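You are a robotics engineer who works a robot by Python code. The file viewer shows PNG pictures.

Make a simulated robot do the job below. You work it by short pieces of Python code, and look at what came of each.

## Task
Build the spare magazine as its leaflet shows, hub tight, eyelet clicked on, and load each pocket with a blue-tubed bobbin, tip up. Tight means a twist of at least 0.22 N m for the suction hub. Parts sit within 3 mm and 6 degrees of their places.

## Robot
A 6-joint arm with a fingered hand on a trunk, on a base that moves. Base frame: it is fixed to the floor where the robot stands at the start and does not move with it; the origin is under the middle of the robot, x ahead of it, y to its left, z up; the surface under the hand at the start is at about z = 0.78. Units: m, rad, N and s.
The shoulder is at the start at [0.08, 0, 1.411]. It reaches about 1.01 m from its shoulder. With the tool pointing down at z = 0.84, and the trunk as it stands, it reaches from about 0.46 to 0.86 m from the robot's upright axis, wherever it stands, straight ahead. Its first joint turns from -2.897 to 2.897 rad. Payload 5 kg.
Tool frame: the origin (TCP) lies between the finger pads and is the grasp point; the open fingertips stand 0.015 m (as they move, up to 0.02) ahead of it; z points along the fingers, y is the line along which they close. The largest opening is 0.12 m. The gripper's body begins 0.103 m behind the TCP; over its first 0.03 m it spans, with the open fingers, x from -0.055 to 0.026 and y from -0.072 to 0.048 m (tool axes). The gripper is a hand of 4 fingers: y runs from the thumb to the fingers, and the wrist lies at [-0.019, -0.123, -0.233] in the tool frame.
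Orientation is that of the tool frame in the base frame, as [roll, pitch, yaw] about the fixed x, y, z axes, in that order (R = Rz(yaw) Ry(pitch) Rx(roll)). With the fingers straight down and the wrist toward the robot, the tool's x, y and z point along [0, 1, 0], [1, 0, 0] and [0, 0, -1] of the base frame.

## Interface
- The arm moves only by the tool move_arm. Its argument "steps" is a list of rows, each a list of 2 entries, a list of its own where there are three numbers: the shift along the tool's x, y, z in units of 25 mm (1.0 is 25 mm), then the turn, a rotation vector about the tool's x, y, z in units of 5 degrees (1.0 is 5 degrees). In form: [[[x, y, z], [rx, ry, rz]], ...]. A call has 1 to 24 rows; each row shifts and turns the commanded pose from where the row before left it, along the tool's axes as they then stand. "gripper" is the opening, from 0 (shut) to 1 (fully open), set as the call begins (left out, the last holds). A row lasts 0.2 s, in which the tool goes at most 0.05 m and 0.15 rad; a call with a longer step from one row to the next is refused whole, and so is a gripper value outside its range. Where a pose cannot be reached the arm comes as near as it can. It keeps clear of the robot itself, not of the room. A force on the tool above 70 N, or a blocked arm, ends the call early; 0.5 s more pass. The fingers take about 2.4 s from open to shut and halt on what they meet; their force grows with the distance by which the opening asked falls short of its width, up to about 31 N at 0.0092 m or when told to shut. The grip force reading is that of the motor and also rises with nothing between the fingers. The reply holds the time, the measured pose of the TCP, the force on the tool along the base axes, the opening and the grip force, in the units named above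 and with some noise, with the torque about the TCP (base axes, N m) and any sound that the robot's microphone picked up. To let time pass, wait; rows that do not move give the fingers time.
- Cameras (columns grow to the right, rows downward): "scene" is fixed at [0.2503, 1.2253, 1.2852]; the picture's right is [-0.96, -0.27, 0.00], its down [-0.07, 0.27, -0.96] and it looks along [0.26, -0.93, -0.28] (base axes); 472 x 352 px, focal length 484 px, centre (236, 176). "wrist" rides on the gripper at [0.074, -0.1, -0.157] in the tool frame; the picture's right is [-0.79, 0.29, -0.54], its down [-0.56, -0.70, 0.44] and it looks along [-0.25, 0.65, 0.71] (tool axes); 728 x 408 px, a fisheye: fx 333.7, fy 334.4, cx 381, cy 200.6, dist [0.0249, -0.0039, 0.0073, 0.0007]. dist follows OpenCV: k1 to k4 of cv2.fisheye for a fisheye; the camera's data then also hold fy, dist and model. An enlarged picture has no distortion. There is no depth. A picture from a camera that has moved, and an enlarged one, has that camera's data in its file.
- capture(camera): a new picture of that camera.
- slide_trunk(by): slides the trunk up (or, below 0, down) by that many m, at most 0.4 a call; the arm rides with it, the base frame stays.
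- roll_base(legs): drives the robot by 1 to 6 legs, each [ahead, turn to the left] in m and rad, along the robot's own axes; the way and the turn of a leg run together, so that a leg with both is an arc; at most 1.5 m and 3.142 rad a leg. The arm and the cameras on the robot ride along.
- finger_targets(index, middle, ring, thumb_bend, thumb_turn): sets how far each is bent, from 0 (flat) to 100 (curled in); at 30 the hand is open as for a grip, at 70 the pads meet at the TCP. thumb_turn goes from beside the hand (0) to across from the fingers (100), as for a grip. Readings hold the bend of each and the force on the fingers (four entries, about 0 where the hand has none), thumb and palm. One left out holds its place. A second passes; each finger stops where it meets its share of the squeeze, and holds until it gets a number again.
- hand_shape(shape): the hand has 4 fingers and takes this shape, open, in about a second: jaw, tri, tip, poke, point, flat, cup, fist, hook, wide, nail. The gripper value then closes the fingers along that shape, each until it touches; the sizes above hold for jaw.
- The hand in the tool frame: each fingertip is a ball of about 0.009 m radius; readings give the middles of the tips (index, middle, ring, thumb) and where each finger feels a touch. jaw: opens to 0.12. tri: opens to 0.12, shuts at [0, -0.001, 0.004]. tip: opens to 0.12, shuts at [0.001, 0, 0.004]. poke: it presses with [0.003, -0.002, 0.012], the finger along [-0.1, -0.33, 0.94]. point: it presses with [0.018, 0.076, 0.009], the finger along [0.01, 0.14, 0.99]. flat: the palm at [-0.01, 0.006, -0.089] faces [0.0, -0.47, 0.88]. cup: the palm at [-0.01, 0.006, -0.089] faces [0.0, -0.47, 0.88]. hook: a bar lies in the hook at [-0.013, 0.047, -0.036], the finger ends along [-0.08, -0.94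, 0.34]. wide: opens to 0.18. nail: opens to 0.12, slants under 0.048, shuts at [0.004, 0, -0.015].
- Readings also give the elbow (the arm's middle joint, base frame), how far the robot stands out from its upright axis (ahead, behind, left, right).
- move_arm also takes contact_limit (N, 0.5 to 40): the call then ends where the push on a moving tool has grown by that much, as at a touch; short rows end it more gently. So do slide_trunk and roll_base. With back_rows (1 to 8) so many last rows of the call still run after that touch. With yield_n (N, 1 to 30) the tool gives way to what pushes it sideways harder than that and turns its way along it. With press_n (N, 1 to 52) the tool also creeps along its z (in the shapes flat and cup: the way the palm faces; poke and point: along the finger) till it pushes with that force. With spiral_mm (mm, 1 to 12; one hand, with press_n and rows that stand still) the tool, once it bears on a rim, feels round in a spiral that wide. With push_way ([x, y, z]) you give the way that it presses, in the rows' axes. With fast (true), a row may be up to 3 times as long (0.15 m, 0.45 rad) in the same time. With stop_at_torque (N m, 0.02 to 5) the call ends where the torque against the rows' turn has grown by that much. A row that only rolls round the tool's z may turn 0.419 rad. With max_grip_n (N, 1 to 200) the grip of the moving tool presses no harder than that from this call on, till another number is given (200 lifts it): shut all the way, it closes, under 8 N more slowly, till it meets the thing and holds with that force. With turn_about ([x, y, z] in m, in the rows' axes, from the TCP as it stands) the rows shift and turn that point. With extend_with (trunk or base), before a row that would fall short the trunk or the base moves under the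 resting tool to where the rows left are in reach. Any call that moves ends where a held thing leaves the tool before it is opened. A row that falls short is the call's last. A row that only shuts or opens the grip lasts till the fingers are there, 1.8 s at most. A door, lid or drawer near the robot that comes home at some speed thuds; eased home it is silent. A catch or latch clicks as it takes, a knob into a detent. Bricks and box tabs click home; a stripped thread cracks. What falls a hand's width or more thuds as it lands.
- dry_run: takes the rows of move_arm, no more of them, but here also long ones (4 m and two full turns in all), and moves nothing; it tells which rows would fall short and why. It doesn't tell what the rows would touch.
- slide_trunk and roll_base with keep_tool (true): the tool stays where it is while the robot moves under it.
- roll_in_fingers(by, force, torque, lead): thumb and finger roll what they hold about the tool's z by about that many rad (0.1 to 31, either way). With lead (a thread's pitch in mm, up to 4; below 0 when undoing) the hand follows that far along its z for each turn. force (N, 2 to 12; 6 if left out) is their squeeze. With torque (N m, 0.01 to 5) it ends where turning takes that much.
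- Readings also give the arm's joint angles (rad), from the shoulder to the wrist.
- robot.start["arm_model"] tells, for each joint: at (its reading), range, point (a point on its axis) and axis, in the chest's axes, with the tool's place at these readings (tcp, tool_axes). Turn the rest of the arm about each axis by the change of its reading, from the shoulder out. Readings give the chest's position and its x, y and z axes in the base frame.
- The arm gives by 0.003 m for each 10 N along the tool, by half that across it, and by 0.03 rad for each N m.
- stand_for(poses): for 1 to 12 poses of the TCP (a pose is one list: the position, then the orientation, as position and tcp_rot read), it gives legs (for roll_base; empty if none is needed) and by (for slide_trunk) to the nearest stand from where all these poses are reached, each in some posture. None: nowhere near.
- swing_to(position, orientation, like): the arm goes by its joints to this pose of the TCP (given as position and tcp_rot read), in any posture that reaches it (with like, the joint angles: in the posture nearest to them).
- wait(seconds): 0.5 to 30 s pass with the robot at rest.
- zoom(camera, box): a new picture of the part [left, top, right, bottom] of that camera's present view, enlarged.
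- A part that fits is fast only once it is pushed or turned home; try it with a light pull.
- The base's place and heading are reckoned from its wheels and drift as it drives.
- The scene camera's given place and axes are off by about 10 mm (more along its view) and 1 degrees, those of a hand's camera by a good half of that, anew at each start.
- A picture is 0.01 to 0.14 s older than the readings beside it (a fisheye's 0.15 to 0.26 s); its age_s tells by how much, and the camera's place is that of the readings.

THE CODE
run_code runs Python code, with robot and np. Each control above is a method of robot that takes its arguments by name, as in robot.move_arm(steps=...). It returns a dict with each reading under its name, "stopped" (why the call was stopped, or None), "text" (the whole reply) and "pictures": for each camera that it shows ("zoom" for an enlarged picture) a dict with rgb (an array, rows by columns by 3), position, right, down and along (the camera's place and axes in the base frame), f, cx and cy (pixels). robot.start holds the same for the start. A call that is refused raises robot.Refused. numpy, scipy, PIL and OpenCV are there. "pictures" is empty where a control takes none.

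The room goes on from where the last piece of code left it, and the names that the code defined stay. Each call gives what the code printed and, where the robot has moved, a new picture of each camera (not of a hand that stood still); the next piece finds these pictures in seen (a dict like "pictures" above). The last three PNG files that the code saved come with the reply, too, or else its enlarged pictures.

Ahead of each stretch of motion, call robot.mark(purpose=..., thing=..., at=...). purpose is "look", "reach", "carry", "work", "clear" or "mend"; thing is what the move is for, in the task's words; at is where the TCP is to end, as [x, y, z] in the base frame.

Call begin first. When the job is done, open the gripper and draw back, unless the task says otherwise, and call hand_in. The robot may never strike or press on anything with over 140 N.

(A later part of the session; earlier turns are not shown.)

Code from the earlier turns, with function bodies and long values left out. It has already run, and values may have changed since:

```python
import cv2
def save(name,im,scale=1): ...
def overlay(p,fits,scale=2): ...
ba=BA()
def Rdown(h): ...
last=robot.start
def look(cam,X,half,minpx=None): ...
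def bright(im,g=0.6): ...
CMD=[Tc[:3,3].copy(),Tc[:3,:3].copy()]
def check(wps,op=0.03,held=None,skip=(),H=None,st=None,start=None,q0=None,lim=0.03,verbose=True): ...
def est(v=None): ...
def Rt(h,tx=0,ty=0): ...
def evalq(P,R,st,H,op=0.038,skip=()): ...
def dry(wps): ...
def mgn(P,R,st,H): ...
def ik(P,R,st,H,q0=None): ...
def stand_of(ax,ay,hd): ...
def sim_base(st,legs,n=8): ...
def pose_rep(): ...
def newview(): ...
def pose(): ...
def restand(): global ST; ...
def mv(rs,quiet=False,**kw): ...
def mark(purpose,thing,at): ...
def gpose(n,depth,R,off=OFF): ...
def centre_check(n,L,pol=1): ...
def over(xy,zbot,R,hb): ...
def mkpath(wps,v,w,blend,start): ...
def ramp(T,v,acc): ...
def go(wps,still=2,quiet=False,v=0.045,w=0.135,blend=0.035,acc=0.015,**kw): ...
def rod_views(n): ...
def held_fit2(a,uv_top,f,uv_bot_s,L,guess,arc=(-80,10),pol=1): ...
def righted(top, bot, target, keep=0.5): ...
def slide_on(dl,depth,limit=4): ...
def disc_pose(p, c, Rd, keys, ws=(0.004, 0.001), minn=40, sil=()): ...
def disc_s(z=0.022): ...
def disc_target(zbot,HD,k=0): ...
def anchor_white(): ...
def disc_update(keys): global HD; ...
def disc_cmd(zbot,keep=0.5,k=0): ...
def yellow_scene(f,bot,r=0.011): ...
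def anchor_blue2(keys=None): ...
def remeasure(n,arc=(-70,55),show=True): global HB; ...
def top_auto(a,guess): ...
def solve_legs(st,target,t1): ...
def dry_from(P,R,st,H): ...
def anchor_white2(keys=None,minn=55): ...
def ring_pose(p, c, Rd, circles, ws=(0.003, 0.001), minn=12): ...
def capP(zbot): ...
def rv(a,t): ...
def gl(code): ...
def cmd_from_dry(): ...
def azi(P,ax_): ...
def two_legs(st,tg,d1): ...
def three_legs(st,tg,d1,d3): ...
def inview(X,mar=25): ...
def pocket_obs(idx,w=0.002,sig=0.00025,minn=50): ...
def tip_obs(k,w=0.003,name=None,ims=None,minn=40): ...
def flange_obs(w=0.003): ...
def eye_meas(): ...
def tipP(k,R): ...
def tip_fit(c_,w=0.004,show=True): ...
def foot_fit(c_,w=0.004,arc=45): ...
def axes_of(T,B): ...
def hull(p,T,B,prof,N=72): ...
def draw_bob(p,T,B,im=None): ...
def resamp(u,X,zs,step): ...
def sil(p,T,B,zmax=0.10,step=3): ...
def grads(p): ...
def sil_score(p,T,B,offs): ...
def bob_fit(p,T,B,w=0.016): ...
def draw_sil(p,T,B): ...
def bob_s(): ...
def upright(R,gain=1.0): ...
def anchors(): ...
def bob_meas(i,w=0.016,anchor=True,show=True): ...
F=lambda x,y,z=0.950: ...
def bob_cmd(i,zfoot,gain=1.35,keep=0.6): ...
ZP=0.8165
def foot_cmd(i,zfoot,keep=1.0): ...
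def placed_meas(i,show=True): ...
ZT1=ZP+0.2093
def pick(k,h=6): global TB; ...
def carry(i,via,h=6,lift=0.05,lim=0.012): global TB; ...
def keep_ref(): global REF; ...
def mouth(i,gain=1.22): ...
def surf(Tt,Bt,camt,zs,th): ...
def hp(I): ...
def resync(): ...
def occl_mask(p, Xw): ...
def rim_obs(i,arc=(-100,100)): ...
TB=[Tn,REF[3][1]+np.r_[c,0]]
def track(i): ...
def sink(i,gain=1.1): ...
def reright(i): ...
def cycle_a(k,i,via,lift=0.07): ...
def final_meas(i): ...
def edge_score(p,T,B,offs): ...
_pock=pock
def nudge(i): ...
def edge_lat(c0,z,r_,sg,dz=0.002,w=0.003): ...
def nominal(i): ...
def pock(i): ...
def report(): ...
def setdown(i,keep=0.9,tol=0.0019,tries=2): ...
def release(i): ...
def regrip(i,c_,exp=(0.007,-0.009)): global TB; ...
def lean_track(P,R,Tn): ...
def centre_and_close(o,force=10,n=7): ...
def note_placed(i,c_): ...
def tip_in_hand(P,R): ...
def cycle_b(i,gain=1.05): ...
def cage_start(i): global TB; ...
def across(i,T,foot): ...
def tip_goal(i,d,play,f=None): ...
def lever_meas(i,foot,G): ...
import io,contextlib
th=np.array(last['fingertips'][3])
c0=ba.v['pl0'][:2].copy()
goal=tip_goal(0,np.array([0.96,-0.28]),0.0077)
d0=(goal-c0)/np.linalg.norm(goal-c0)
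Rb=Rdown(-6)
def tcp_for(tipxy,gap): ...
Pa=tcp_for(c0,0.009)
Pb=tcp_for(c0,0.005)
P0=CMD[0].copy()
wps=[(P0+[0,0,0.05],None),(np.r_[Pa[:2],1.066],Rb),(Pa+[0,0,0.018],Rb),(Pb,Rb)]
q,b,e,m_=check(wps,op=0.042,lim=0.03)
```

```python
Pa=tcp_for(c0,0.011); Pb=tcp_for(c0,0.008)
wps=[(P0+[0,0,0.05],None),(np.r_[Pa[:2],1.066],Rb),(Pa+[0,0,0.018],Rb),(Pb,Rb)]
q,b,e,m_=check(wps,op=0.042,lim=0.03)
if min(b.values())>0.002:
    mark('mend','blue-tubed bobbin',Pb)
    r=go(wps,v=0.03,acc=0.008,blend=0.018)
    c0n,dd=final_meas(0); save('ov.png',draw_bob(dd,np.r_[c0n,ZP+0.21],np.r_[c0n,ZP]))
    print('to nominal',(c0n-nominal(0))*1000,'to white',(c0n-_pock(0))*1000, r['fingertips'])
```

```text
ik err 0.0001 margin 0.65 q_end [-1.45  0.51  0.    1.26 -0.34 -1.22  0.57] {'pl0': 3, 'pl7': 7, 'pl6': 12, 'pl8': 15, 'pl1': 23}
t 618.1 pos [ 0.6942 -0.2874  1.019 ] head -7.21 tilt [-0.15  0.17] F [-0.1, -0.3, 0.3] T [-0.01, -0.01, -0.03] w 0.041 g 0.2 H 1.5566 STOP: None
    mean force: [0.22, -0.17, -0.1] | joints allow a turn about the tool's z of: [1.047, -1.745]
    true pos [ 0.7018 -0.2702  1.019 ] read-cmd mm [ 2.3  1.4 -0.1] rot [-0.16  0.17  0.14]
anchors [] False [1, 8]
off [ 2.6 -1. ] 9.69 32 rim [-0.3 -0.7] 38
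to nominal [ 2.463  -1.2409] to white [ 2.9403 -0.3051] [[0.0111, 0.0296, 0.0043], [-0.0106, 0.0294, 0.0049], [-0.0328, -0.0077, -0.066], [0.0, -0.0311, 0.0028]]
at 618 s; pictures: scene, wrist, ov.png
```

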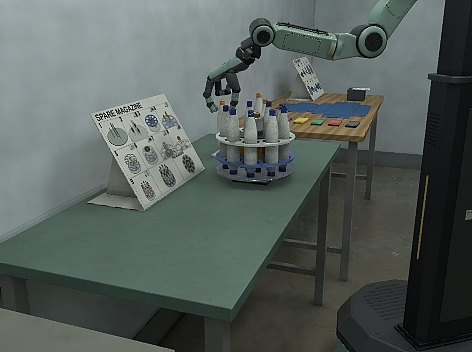

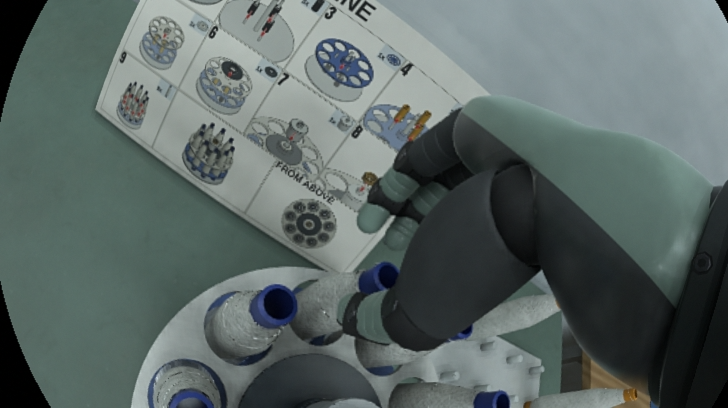

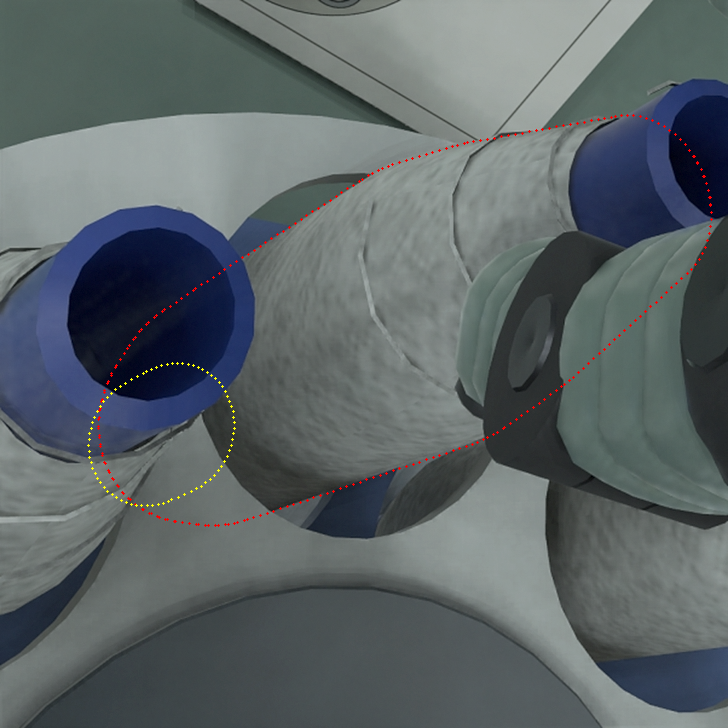

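```python
c0=cage_start(0)
def scene_tip():
    z=robot.zoom(camera='scene',box=[205,92,265,192]); return z['pictures']['zoom']
sz0=scene_tip()
P,R=est(); thc=P+R@th; print('thumb',thc,'gap',np.linalg.norm(c0-thc[:2])-0.0183,'lateral',np.cross(d0,thc[:2]-c0))
contact=c0-0.0183*d0; end=c0+(goal-c0)*0.95-0.0183*d0-0.0005*d0
W1=CMD[0]+np.r_[contact-0.002*d0-thc[:2],0]; W2=CMD[0]+np.r_[end-thc[:2],0]
mark('mend','blue-tubed bobbin',W2)
r=go([(W1,None),(W2,None)],v=0.0016,blend=0.001,acc=0.001,still=3,contact_limit=4)
newview(); anchors(); P,R=est(); thc=P+R@th; print('thumb-implied tip',((thc[:2]+0.0183*d0)-pock(0))*1000,'goal',(goal-pock(0))*1000)
sz1=scene_tip(); save('s.png',np.hstack([bright(sz0['rgb'],0.7),bright(sz1['rgb'],0.7)]),1.5)
dd=look('w',np.r_[goal,0.99],0.05); save('ov.png',draw_bob(dd,np.r_[goal,ZP+0.21],np.r_[pock(0),ZP]))
```

```text
thumb [ 0.6705 -0.2674  1.0161] gap 0.006673135187246607 lateral 0.0015009055932730872
t 621.7 pos [ 0.707  -0.2967  1.019 ] head -7.21 tilt [-0.27  0.18] F [-0.2, 0.3, 0.3] T [-0.02, 0.0, 0.0] w 0.041 g 0.0 H 1.5566 STOP: None
    mean force: [-0.67, 0.49, 0.06] | touch: [-, -, -, [-0.0041, -0.0228, 0.0044]] | joints allow a turn about the tool's z of: [1.047, -1.571]
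    true pos [ 0.7148 -0.2792  1.019 ] read-cmd mm [ 0.1  0.2 -0.1] rot [-0.27  0.18  0.14]
anchors [] False [1]
thumb-implied tip [10.3603 -5.5382] goal [13.1198 -5.3187]
at 622 s; pictures: scene, wrist, s.png, ov.png
```

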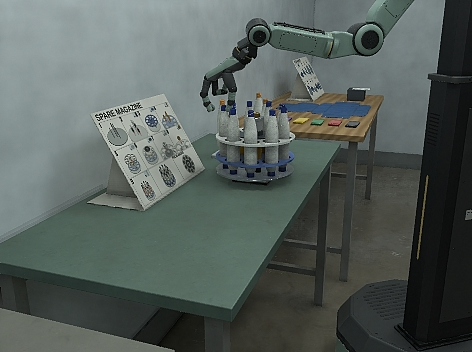

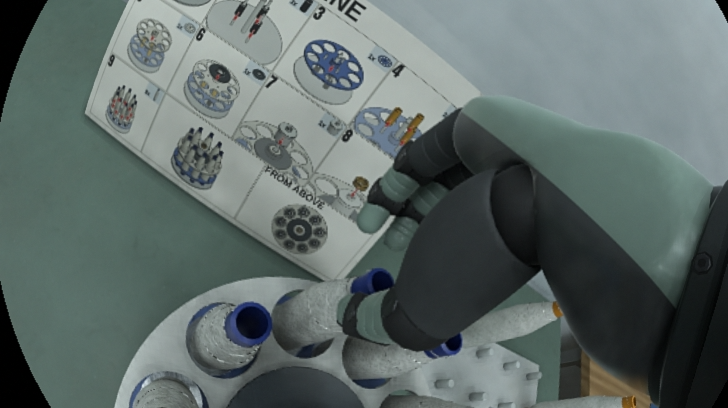

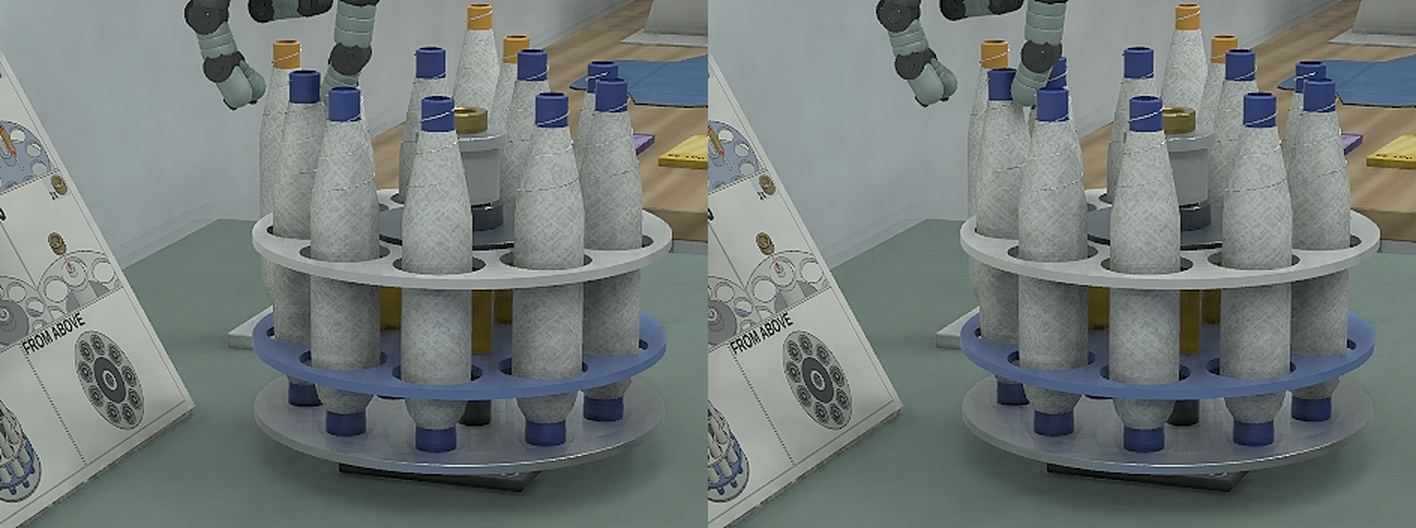

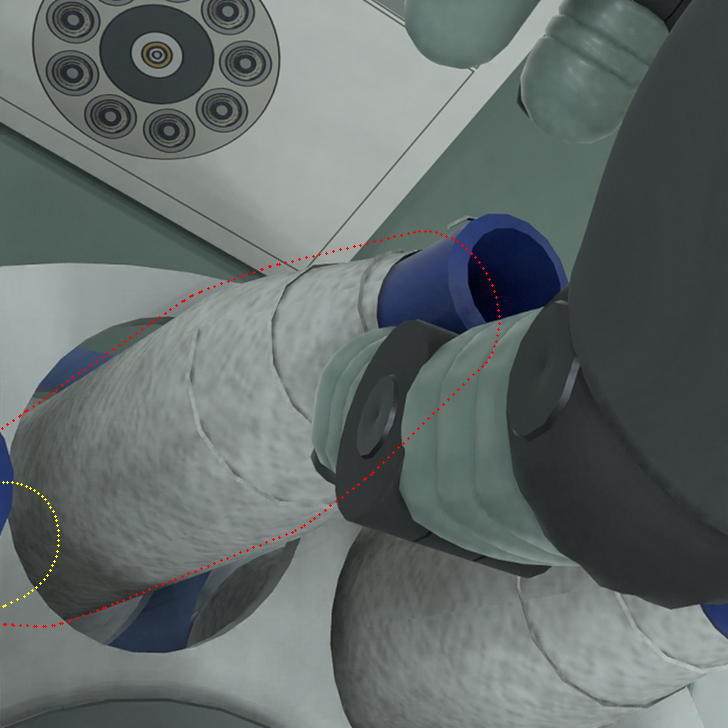

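```python
P,R=est(); tch=np.array([-0.0041,-0.0228,0.0044])-th; n_=(R@tch)[:2]; n_/=np.linalg.norm(n_); tipg=(P+R@th)[:2]+0.0183*n_
print('normal',n_,'tip by touch',(tipg-pock(0))*1000)
TB[0]=R.T@(np.r_[tipg,ZT1+0.0006]-P); T,d,f=tip_in_hand(P,R); print('tip by cam',(T[:2]-pock(0))*1000, 'to white',(T[:2]-_pock(0))*1000)
save('c.png',bright(overlay(d,[f],1),0.7),0.6)
a=sz0['rgb'].astype(np.float32); b=sz1['rgb'].astype(np.float32); print(a.shape)
def shift(box):
    x0,y0,x1,y1=box; A=cv2.resize(a[y0:y1,x0:x1],None,fx=8,fy=8,interpolation=cv2.INTER_CUBIC); B=cv2.resize(b[y0-4:y1+4,x0-16:x1+16],None,fx=8,fy=8,interpolation=cv2.INTER_CUBIC)
    m=cv2.matchTemplate(B,A,cv2.TM_CCOEFF_NORMED); j,k=np.unravel_index(m.argmax(),m.shape); return k/8-16,j/8-4,round(float(m.max()),2)
mmpx=np.linalg.norm(np.r_[c0,0.83]-sz0['position'])/sz0['f']*1000; print('mm/px',mmpx)
print('foot0',shift((187,256,212,274)),'foot1 (ref)',shift((214,272,248,292)),'tip0',shift((190,46,210,70)))
save('s.png',np.hstack([bright(sz0['rgb'][230:310,170:270],0.7),bright(sz1['rgb'][230:310,170:270],0.7)]),6)
```

```text
normal [ 0.8459 -0.5333] tip by touch [ 8.896  -8.3865]
tip by cam [ 9.796  -5.6465] to white [10.153  -4.9447]
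(352, 472, 3)
mm/px 0.9588800975644686
foot0 (np.float64(0.0), np.float64(-0.625), 0.97) foot1 (ref) (np.float64(0.0), np.float64(0.0), 1.0) tip0 (np.float64(-6.25), np.float64(-1.625), 0.84)
at 622 s; pictures: c.png, s.png
```

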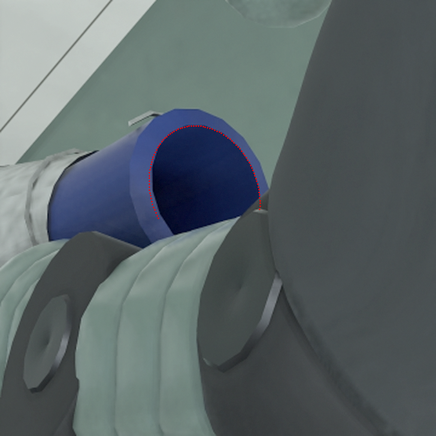

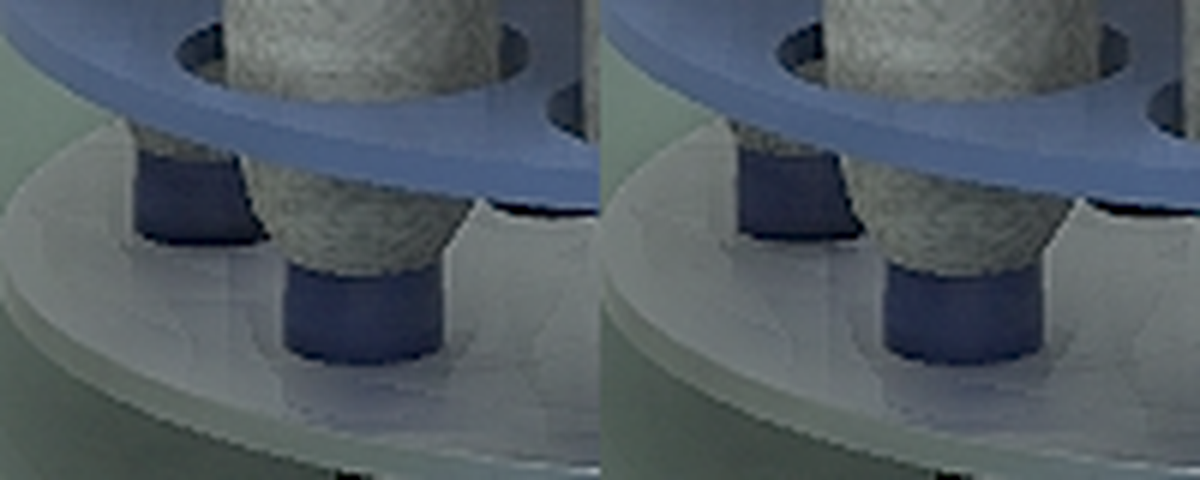

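```python
W=CMD[0]+np.array([0.0015,-0.0001,0])
mark('mend','blue-tubed bobbin',W)
r=go([(W,None)],v=0.0012,acc=0.001,still=2)
sz2=scene_tip(); save('s.png',np.hstack([bright(s_['rgb'][230:310,170:240],0.7) for s_ in (sz0,sz1,sz2)]),6)
newview(); anchors(); P,R=est(); T,d,f=tip_in_hand(P,R); print('tip by cam',(T[:2]-pock(0))*1000)
def edge(s_):
    g=s_['rgb'][258:267,186:200,0].astype(float).mean(0); mid=(g[:3].mean()+g[-4:].mean())/2; k=np.argmax(g<mid); return 186+k-1+(g[k-1]-mid)/(g[k-1]-g[k])
print([round(edge(s_),2) for s_ in (sz0,sz1,sz2)])
```

```text
t 623.0 pos [ 0.7074 -0.2967  1.0183] head -7.21 tilt [-0.27  0.18] F [-0.5, -0.4, -0.5] T [-0.01, 0.0, 0.01] w 0.0417 g 0.1 H 1.5565 STOP: None
    mean force: [-0.93, 0.21, 0.52] | touch: [-, -, -, [-0.004, -0.022, 0.0049]] | joints allow a turn about the tool's z of: [0.873, -1.571]
    true pos [ 0.7152 -0.2791  1.0183] read-cmd mm [-1.   0.3 -0.8] rot [-0.27  0.18  0.14]
anchors [] False [1]
tip by cam [11.5071 -6.539 ]
[np.float64(191.86), np.float64(192.35), np.float64(194.81)]
at 623 s; pictures: scene, wrist, s.png
```

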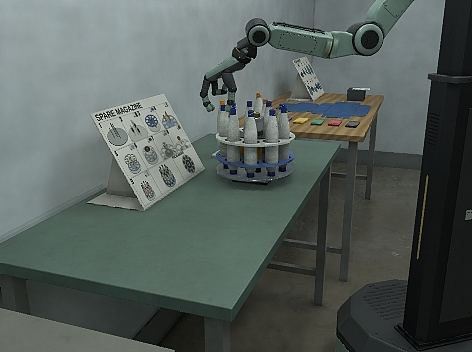

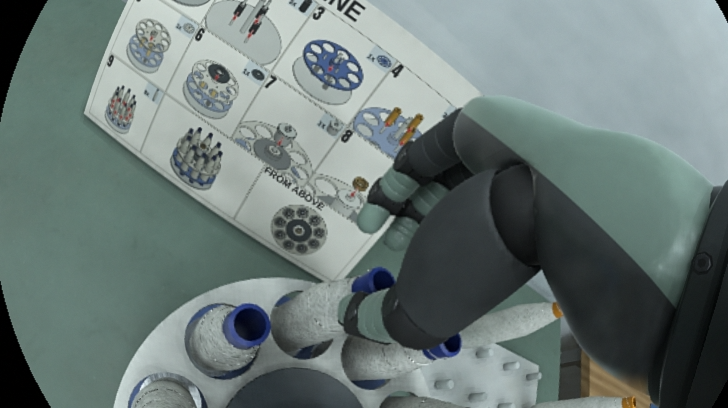

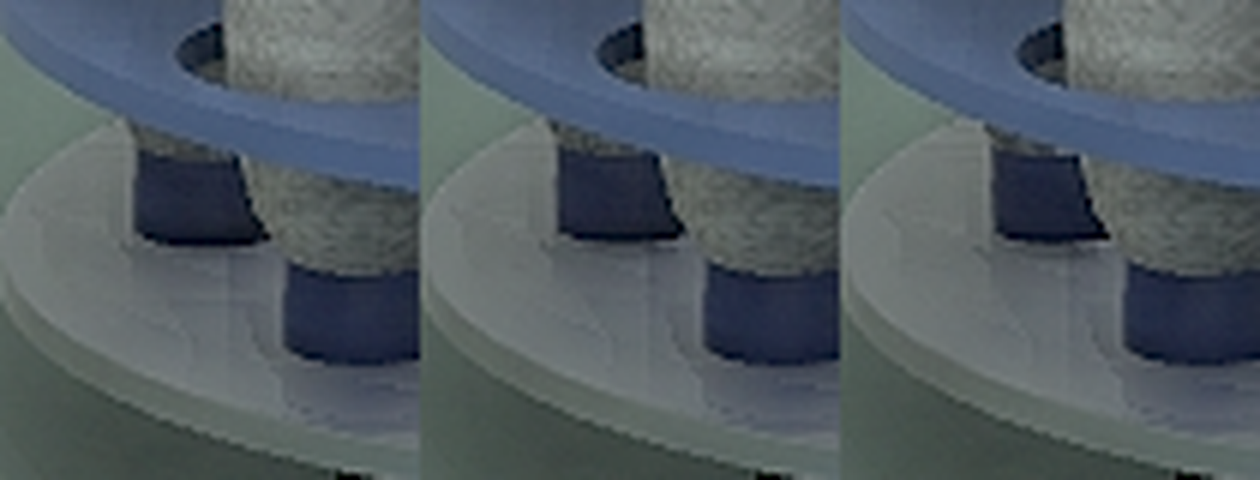

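```python
P,R=est(); W=CMD[0]+np.r_[pock(0)-P[:2],0]+np.array([0.001,0,0])
print((W-CMD[0])*1000)
mark('clear','blue-tubed bobbin',W)
r=go([(W,None)],v=0.003,acc=0.001,still=3)
c0n,dd=final_meas(0); save('ov.png',draw_bob(dd,np.r_[c0n,ZP+0.21],np.r_[c0n,ZP]))
print('to nominal',(c0n-nominal(0))*1000,'to white',(c0n-_pock(0))*1000)
sz3=scene_tip(); print([round(edge(s_),2) for s_ in (sz0,sz1,sz2,sz3)])
```

```text
[-24.3342   2.234    0.    ]
t 625.8 pos [ 0.6847 -0.2918  1.0185] head -7.21 tilt [-0.27  0.18] F [-0.2, 0.3, 0.0] T [-0.02, 0.01, -0.02] w 0.0394 g 0.2 H 1.5566 STOP: None
    mean force: [-0.31, -0.25, 0.43] | joints allow a turn about the tool's z of: [1.047, -1.745]
    true pos [ 0.6924 -0.2748  1.0185] read-cmd mm [ 0.5  2.4 -0.6] rot [-0.27  0.18  0.14]
anchors [] False [1, 7]
off [-1.2  0.5] 9.69 66 rim [-0.3 -0.8] 35
to nominal [-1.3577  0.2187] to white [-0.8803  1.1501]
[np.float64(191.86), np.float64(192.35), np.float64(194.81), np.float64(195.37)]
at 626 s; pictures: scene, wrist, ov.png
```

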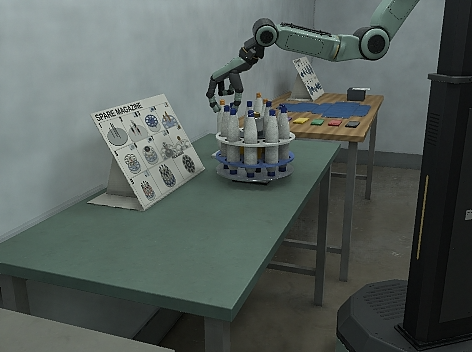

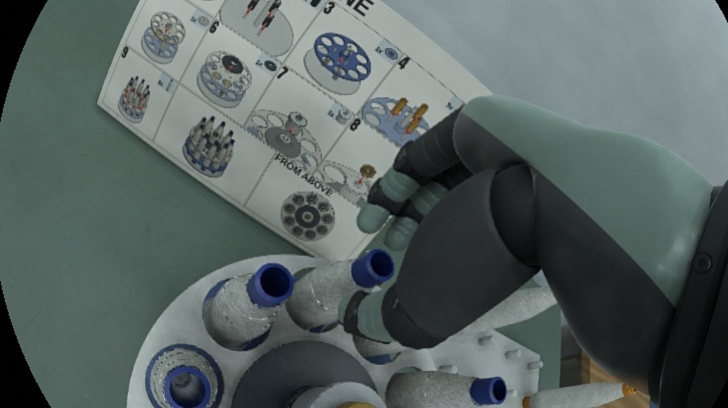

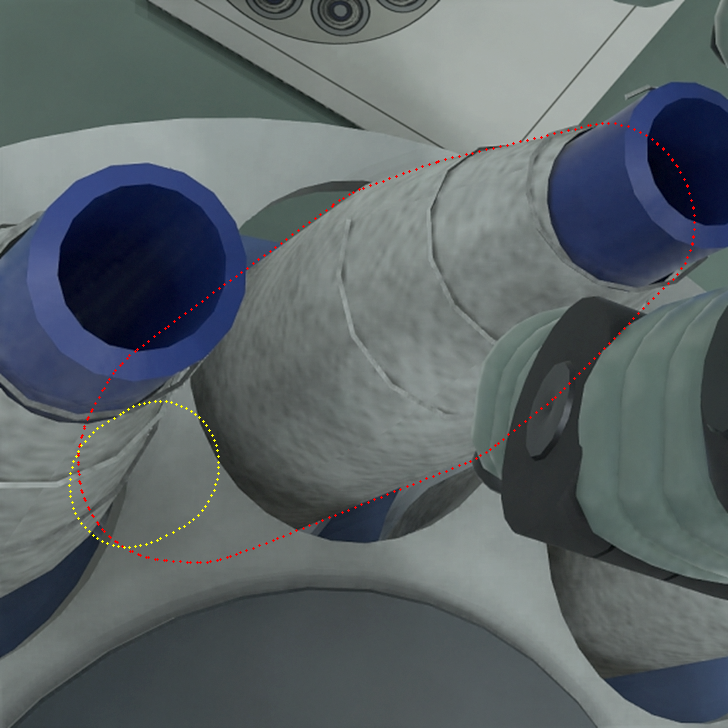

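```python
note_placed(0,c0n); tip_obs(None,name='pl0')
P0=CMD[0].copy(); Pe=np.array([0.56,-0.385,1.19]); Re=Rdown(6)
w1=[(P0+[0,0,0.06],None)]; w2=[(P0+[-0.02,-0.015,0.11],None),(Pe,Re)]
q,b,e,m_=check(w1,op=0.042); q,b2,e2,m2=check(w2,op=0.12,start=(w1[0][0],CMD[1]),q0=q)
if min(b.values())>0.002 and min(b2.values())>0.01 and e2<1e-3:
    mark('clear','blue-tubed bobbin',Pe)
    r=go(w1,v=0.03,acc=0.012,still=0,quiet=True)
    r=go(w2,v=0.04,acc=0.012,gripper=1.0,still=4)
```

```text
ik err 0.0001 margin 0.62 q_end [-1.45  0.52  0.    1.44 -0.32 -1.39  0.51] {'pl0': 6, 'pl1': 29}
ik err 0.0001 margin 0.17 q_end [-1.28  0.3   0.    2.18 -0.11 -1.84  0.11] {}
t 629.8 pos [ 0.5483 -0.398   1.1911] head 4.77 tilt [-0.14  0.31] F [-0.2, 0.1, 0.1] T [-0.02, -0.02, -0.04] w 0.1198 g 0.1 H 1.5566 STOP: None
    mean force: [-0.2, -0.05, 0.11] | joints allow a turn about the tool's z of: [0.698, -1.047]
    true pos [ 0.5585 -0.3842  1.1911] read-cmd mm [-1.5  0.8  1.1] rot [-0.15  0.31  0.11]
at 630 s; pictures: scene, wrist, 1560_zoom.png
```

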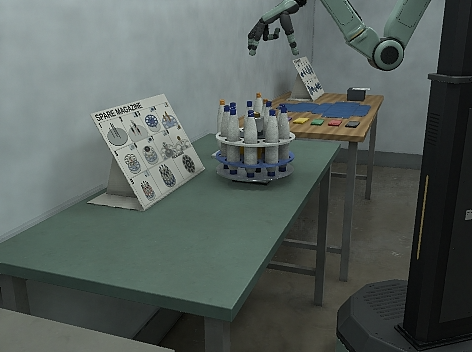

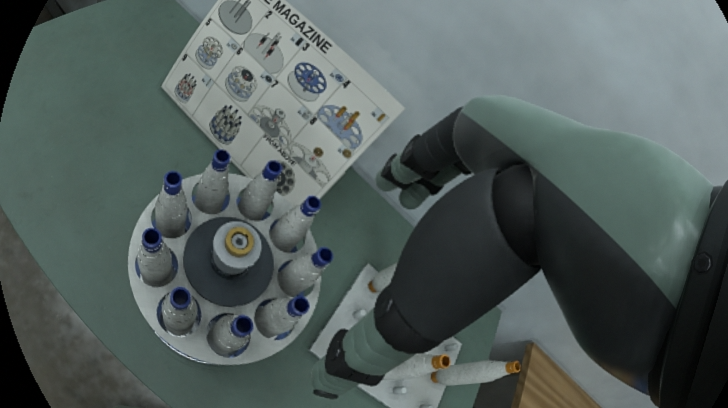

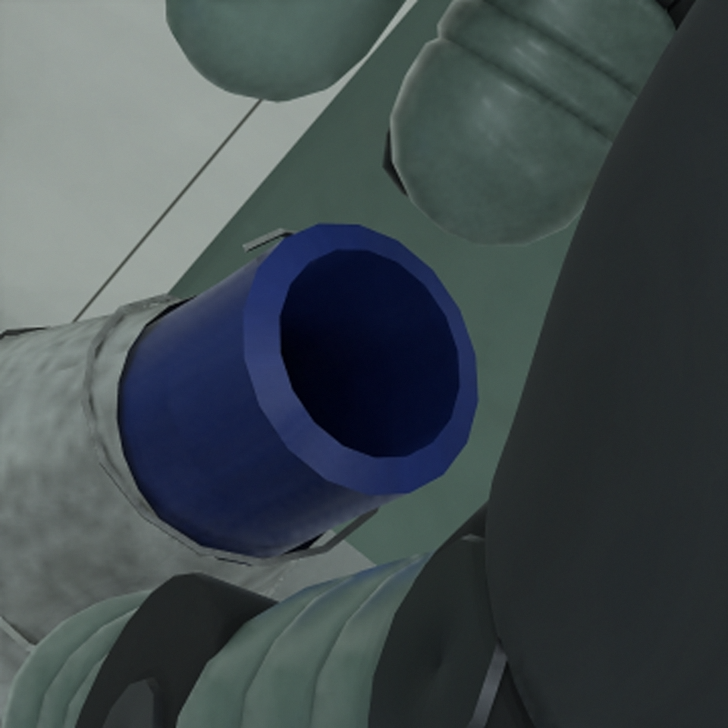

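```python
newview(); anchors(); report()
for k in ['00','12','31']:
    c_=ba.v['bob'+k]
    if inview(c_,12):
        try:
            d,f=tip_fit(c_,0.004); print(k,((f['c']-c_[:2])*1000).round(1),f['n'])
        except Exception as e: print(k,'hidden')
z=robot.zoom(camera='wrist',box=[110,135,350,375]); save('a.png',bright(z['pictures']['zoom']['rgb'],0.75),1.3)
z=robot.zoom(camera='scene',box=[195,85,315,195]); save('b.png',bright(z['pictures']['zoom']['rgb'],0.75),2)
z=robot.zoom(camera='scene',box=[85,90,210,215]); save('c.png',bright(z['pictures']['zoom']['rgb'],0.85),2)
```

```text
anchors [] True [2, 3, 4, 1, 8, 5, 6, 7, 0]
0 to white pocket [-0.9  1. ] to nominal [-1.4  0.1] 1.4 z 1.0258
1 to white pocket [-0.2  0.6] to nominal [-0.5 -0.1] 0.5 z 1.0258
2 to white pocket [1. 2.] to nominal [0.8 1.5] 1.7 z 1.0258
3 to white pocket [-1.8  0.4] to nominal [-2.   0.2] 2.1 z 1.0258
4 to white pocket [0.4 0.3] to nominal [-0.2  0.3] 0.3 z 1.0258
5 to white pocket [0.  0.2] to nominal [-0.8  0.1] 0.8 z 1.0258
6 to white pocket [-0.4  0.5] to nominal [-1.4  0.1] 1.4 z 1.0258
7 to white pocket [1.  1.1] to nominal [-0.   0.4] 0.4 z 1.0258
8 to white pocket [1.4 1.7] to nominal [0.6 0.8] 1.0 z 1.0258
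00 [-4.  -2.6] 38
12 [0.4 0.6] 60
31 [0.4 0.2] 61
at 630 s; pictures: a.png, b.png, c.png
```

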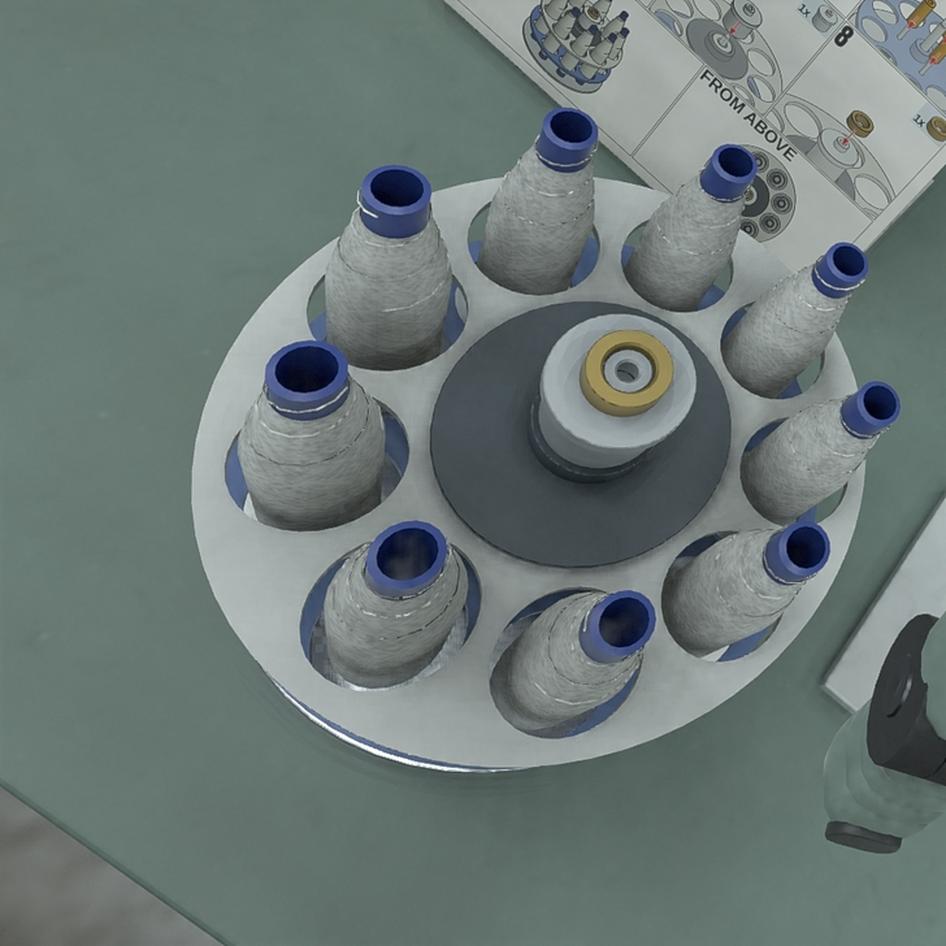

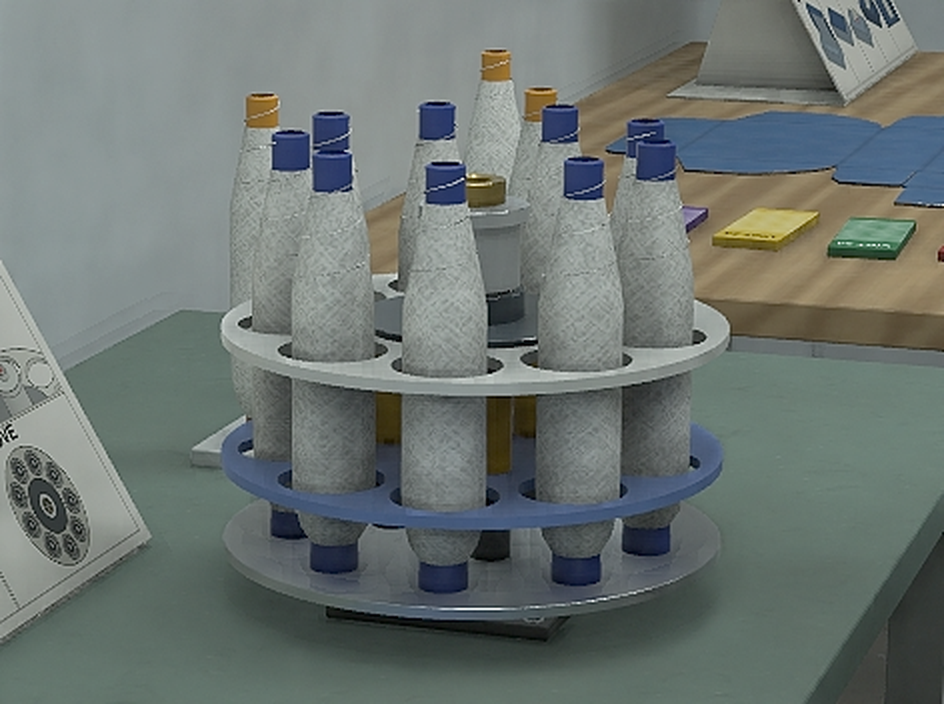

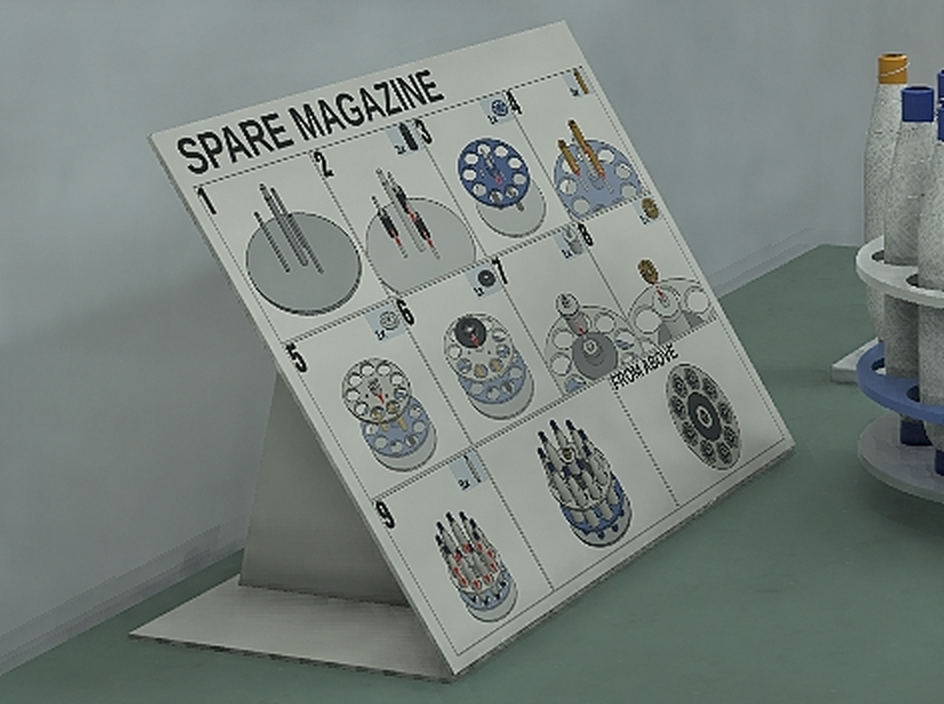

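Request:
hand_in()

```text
Handed in.
```

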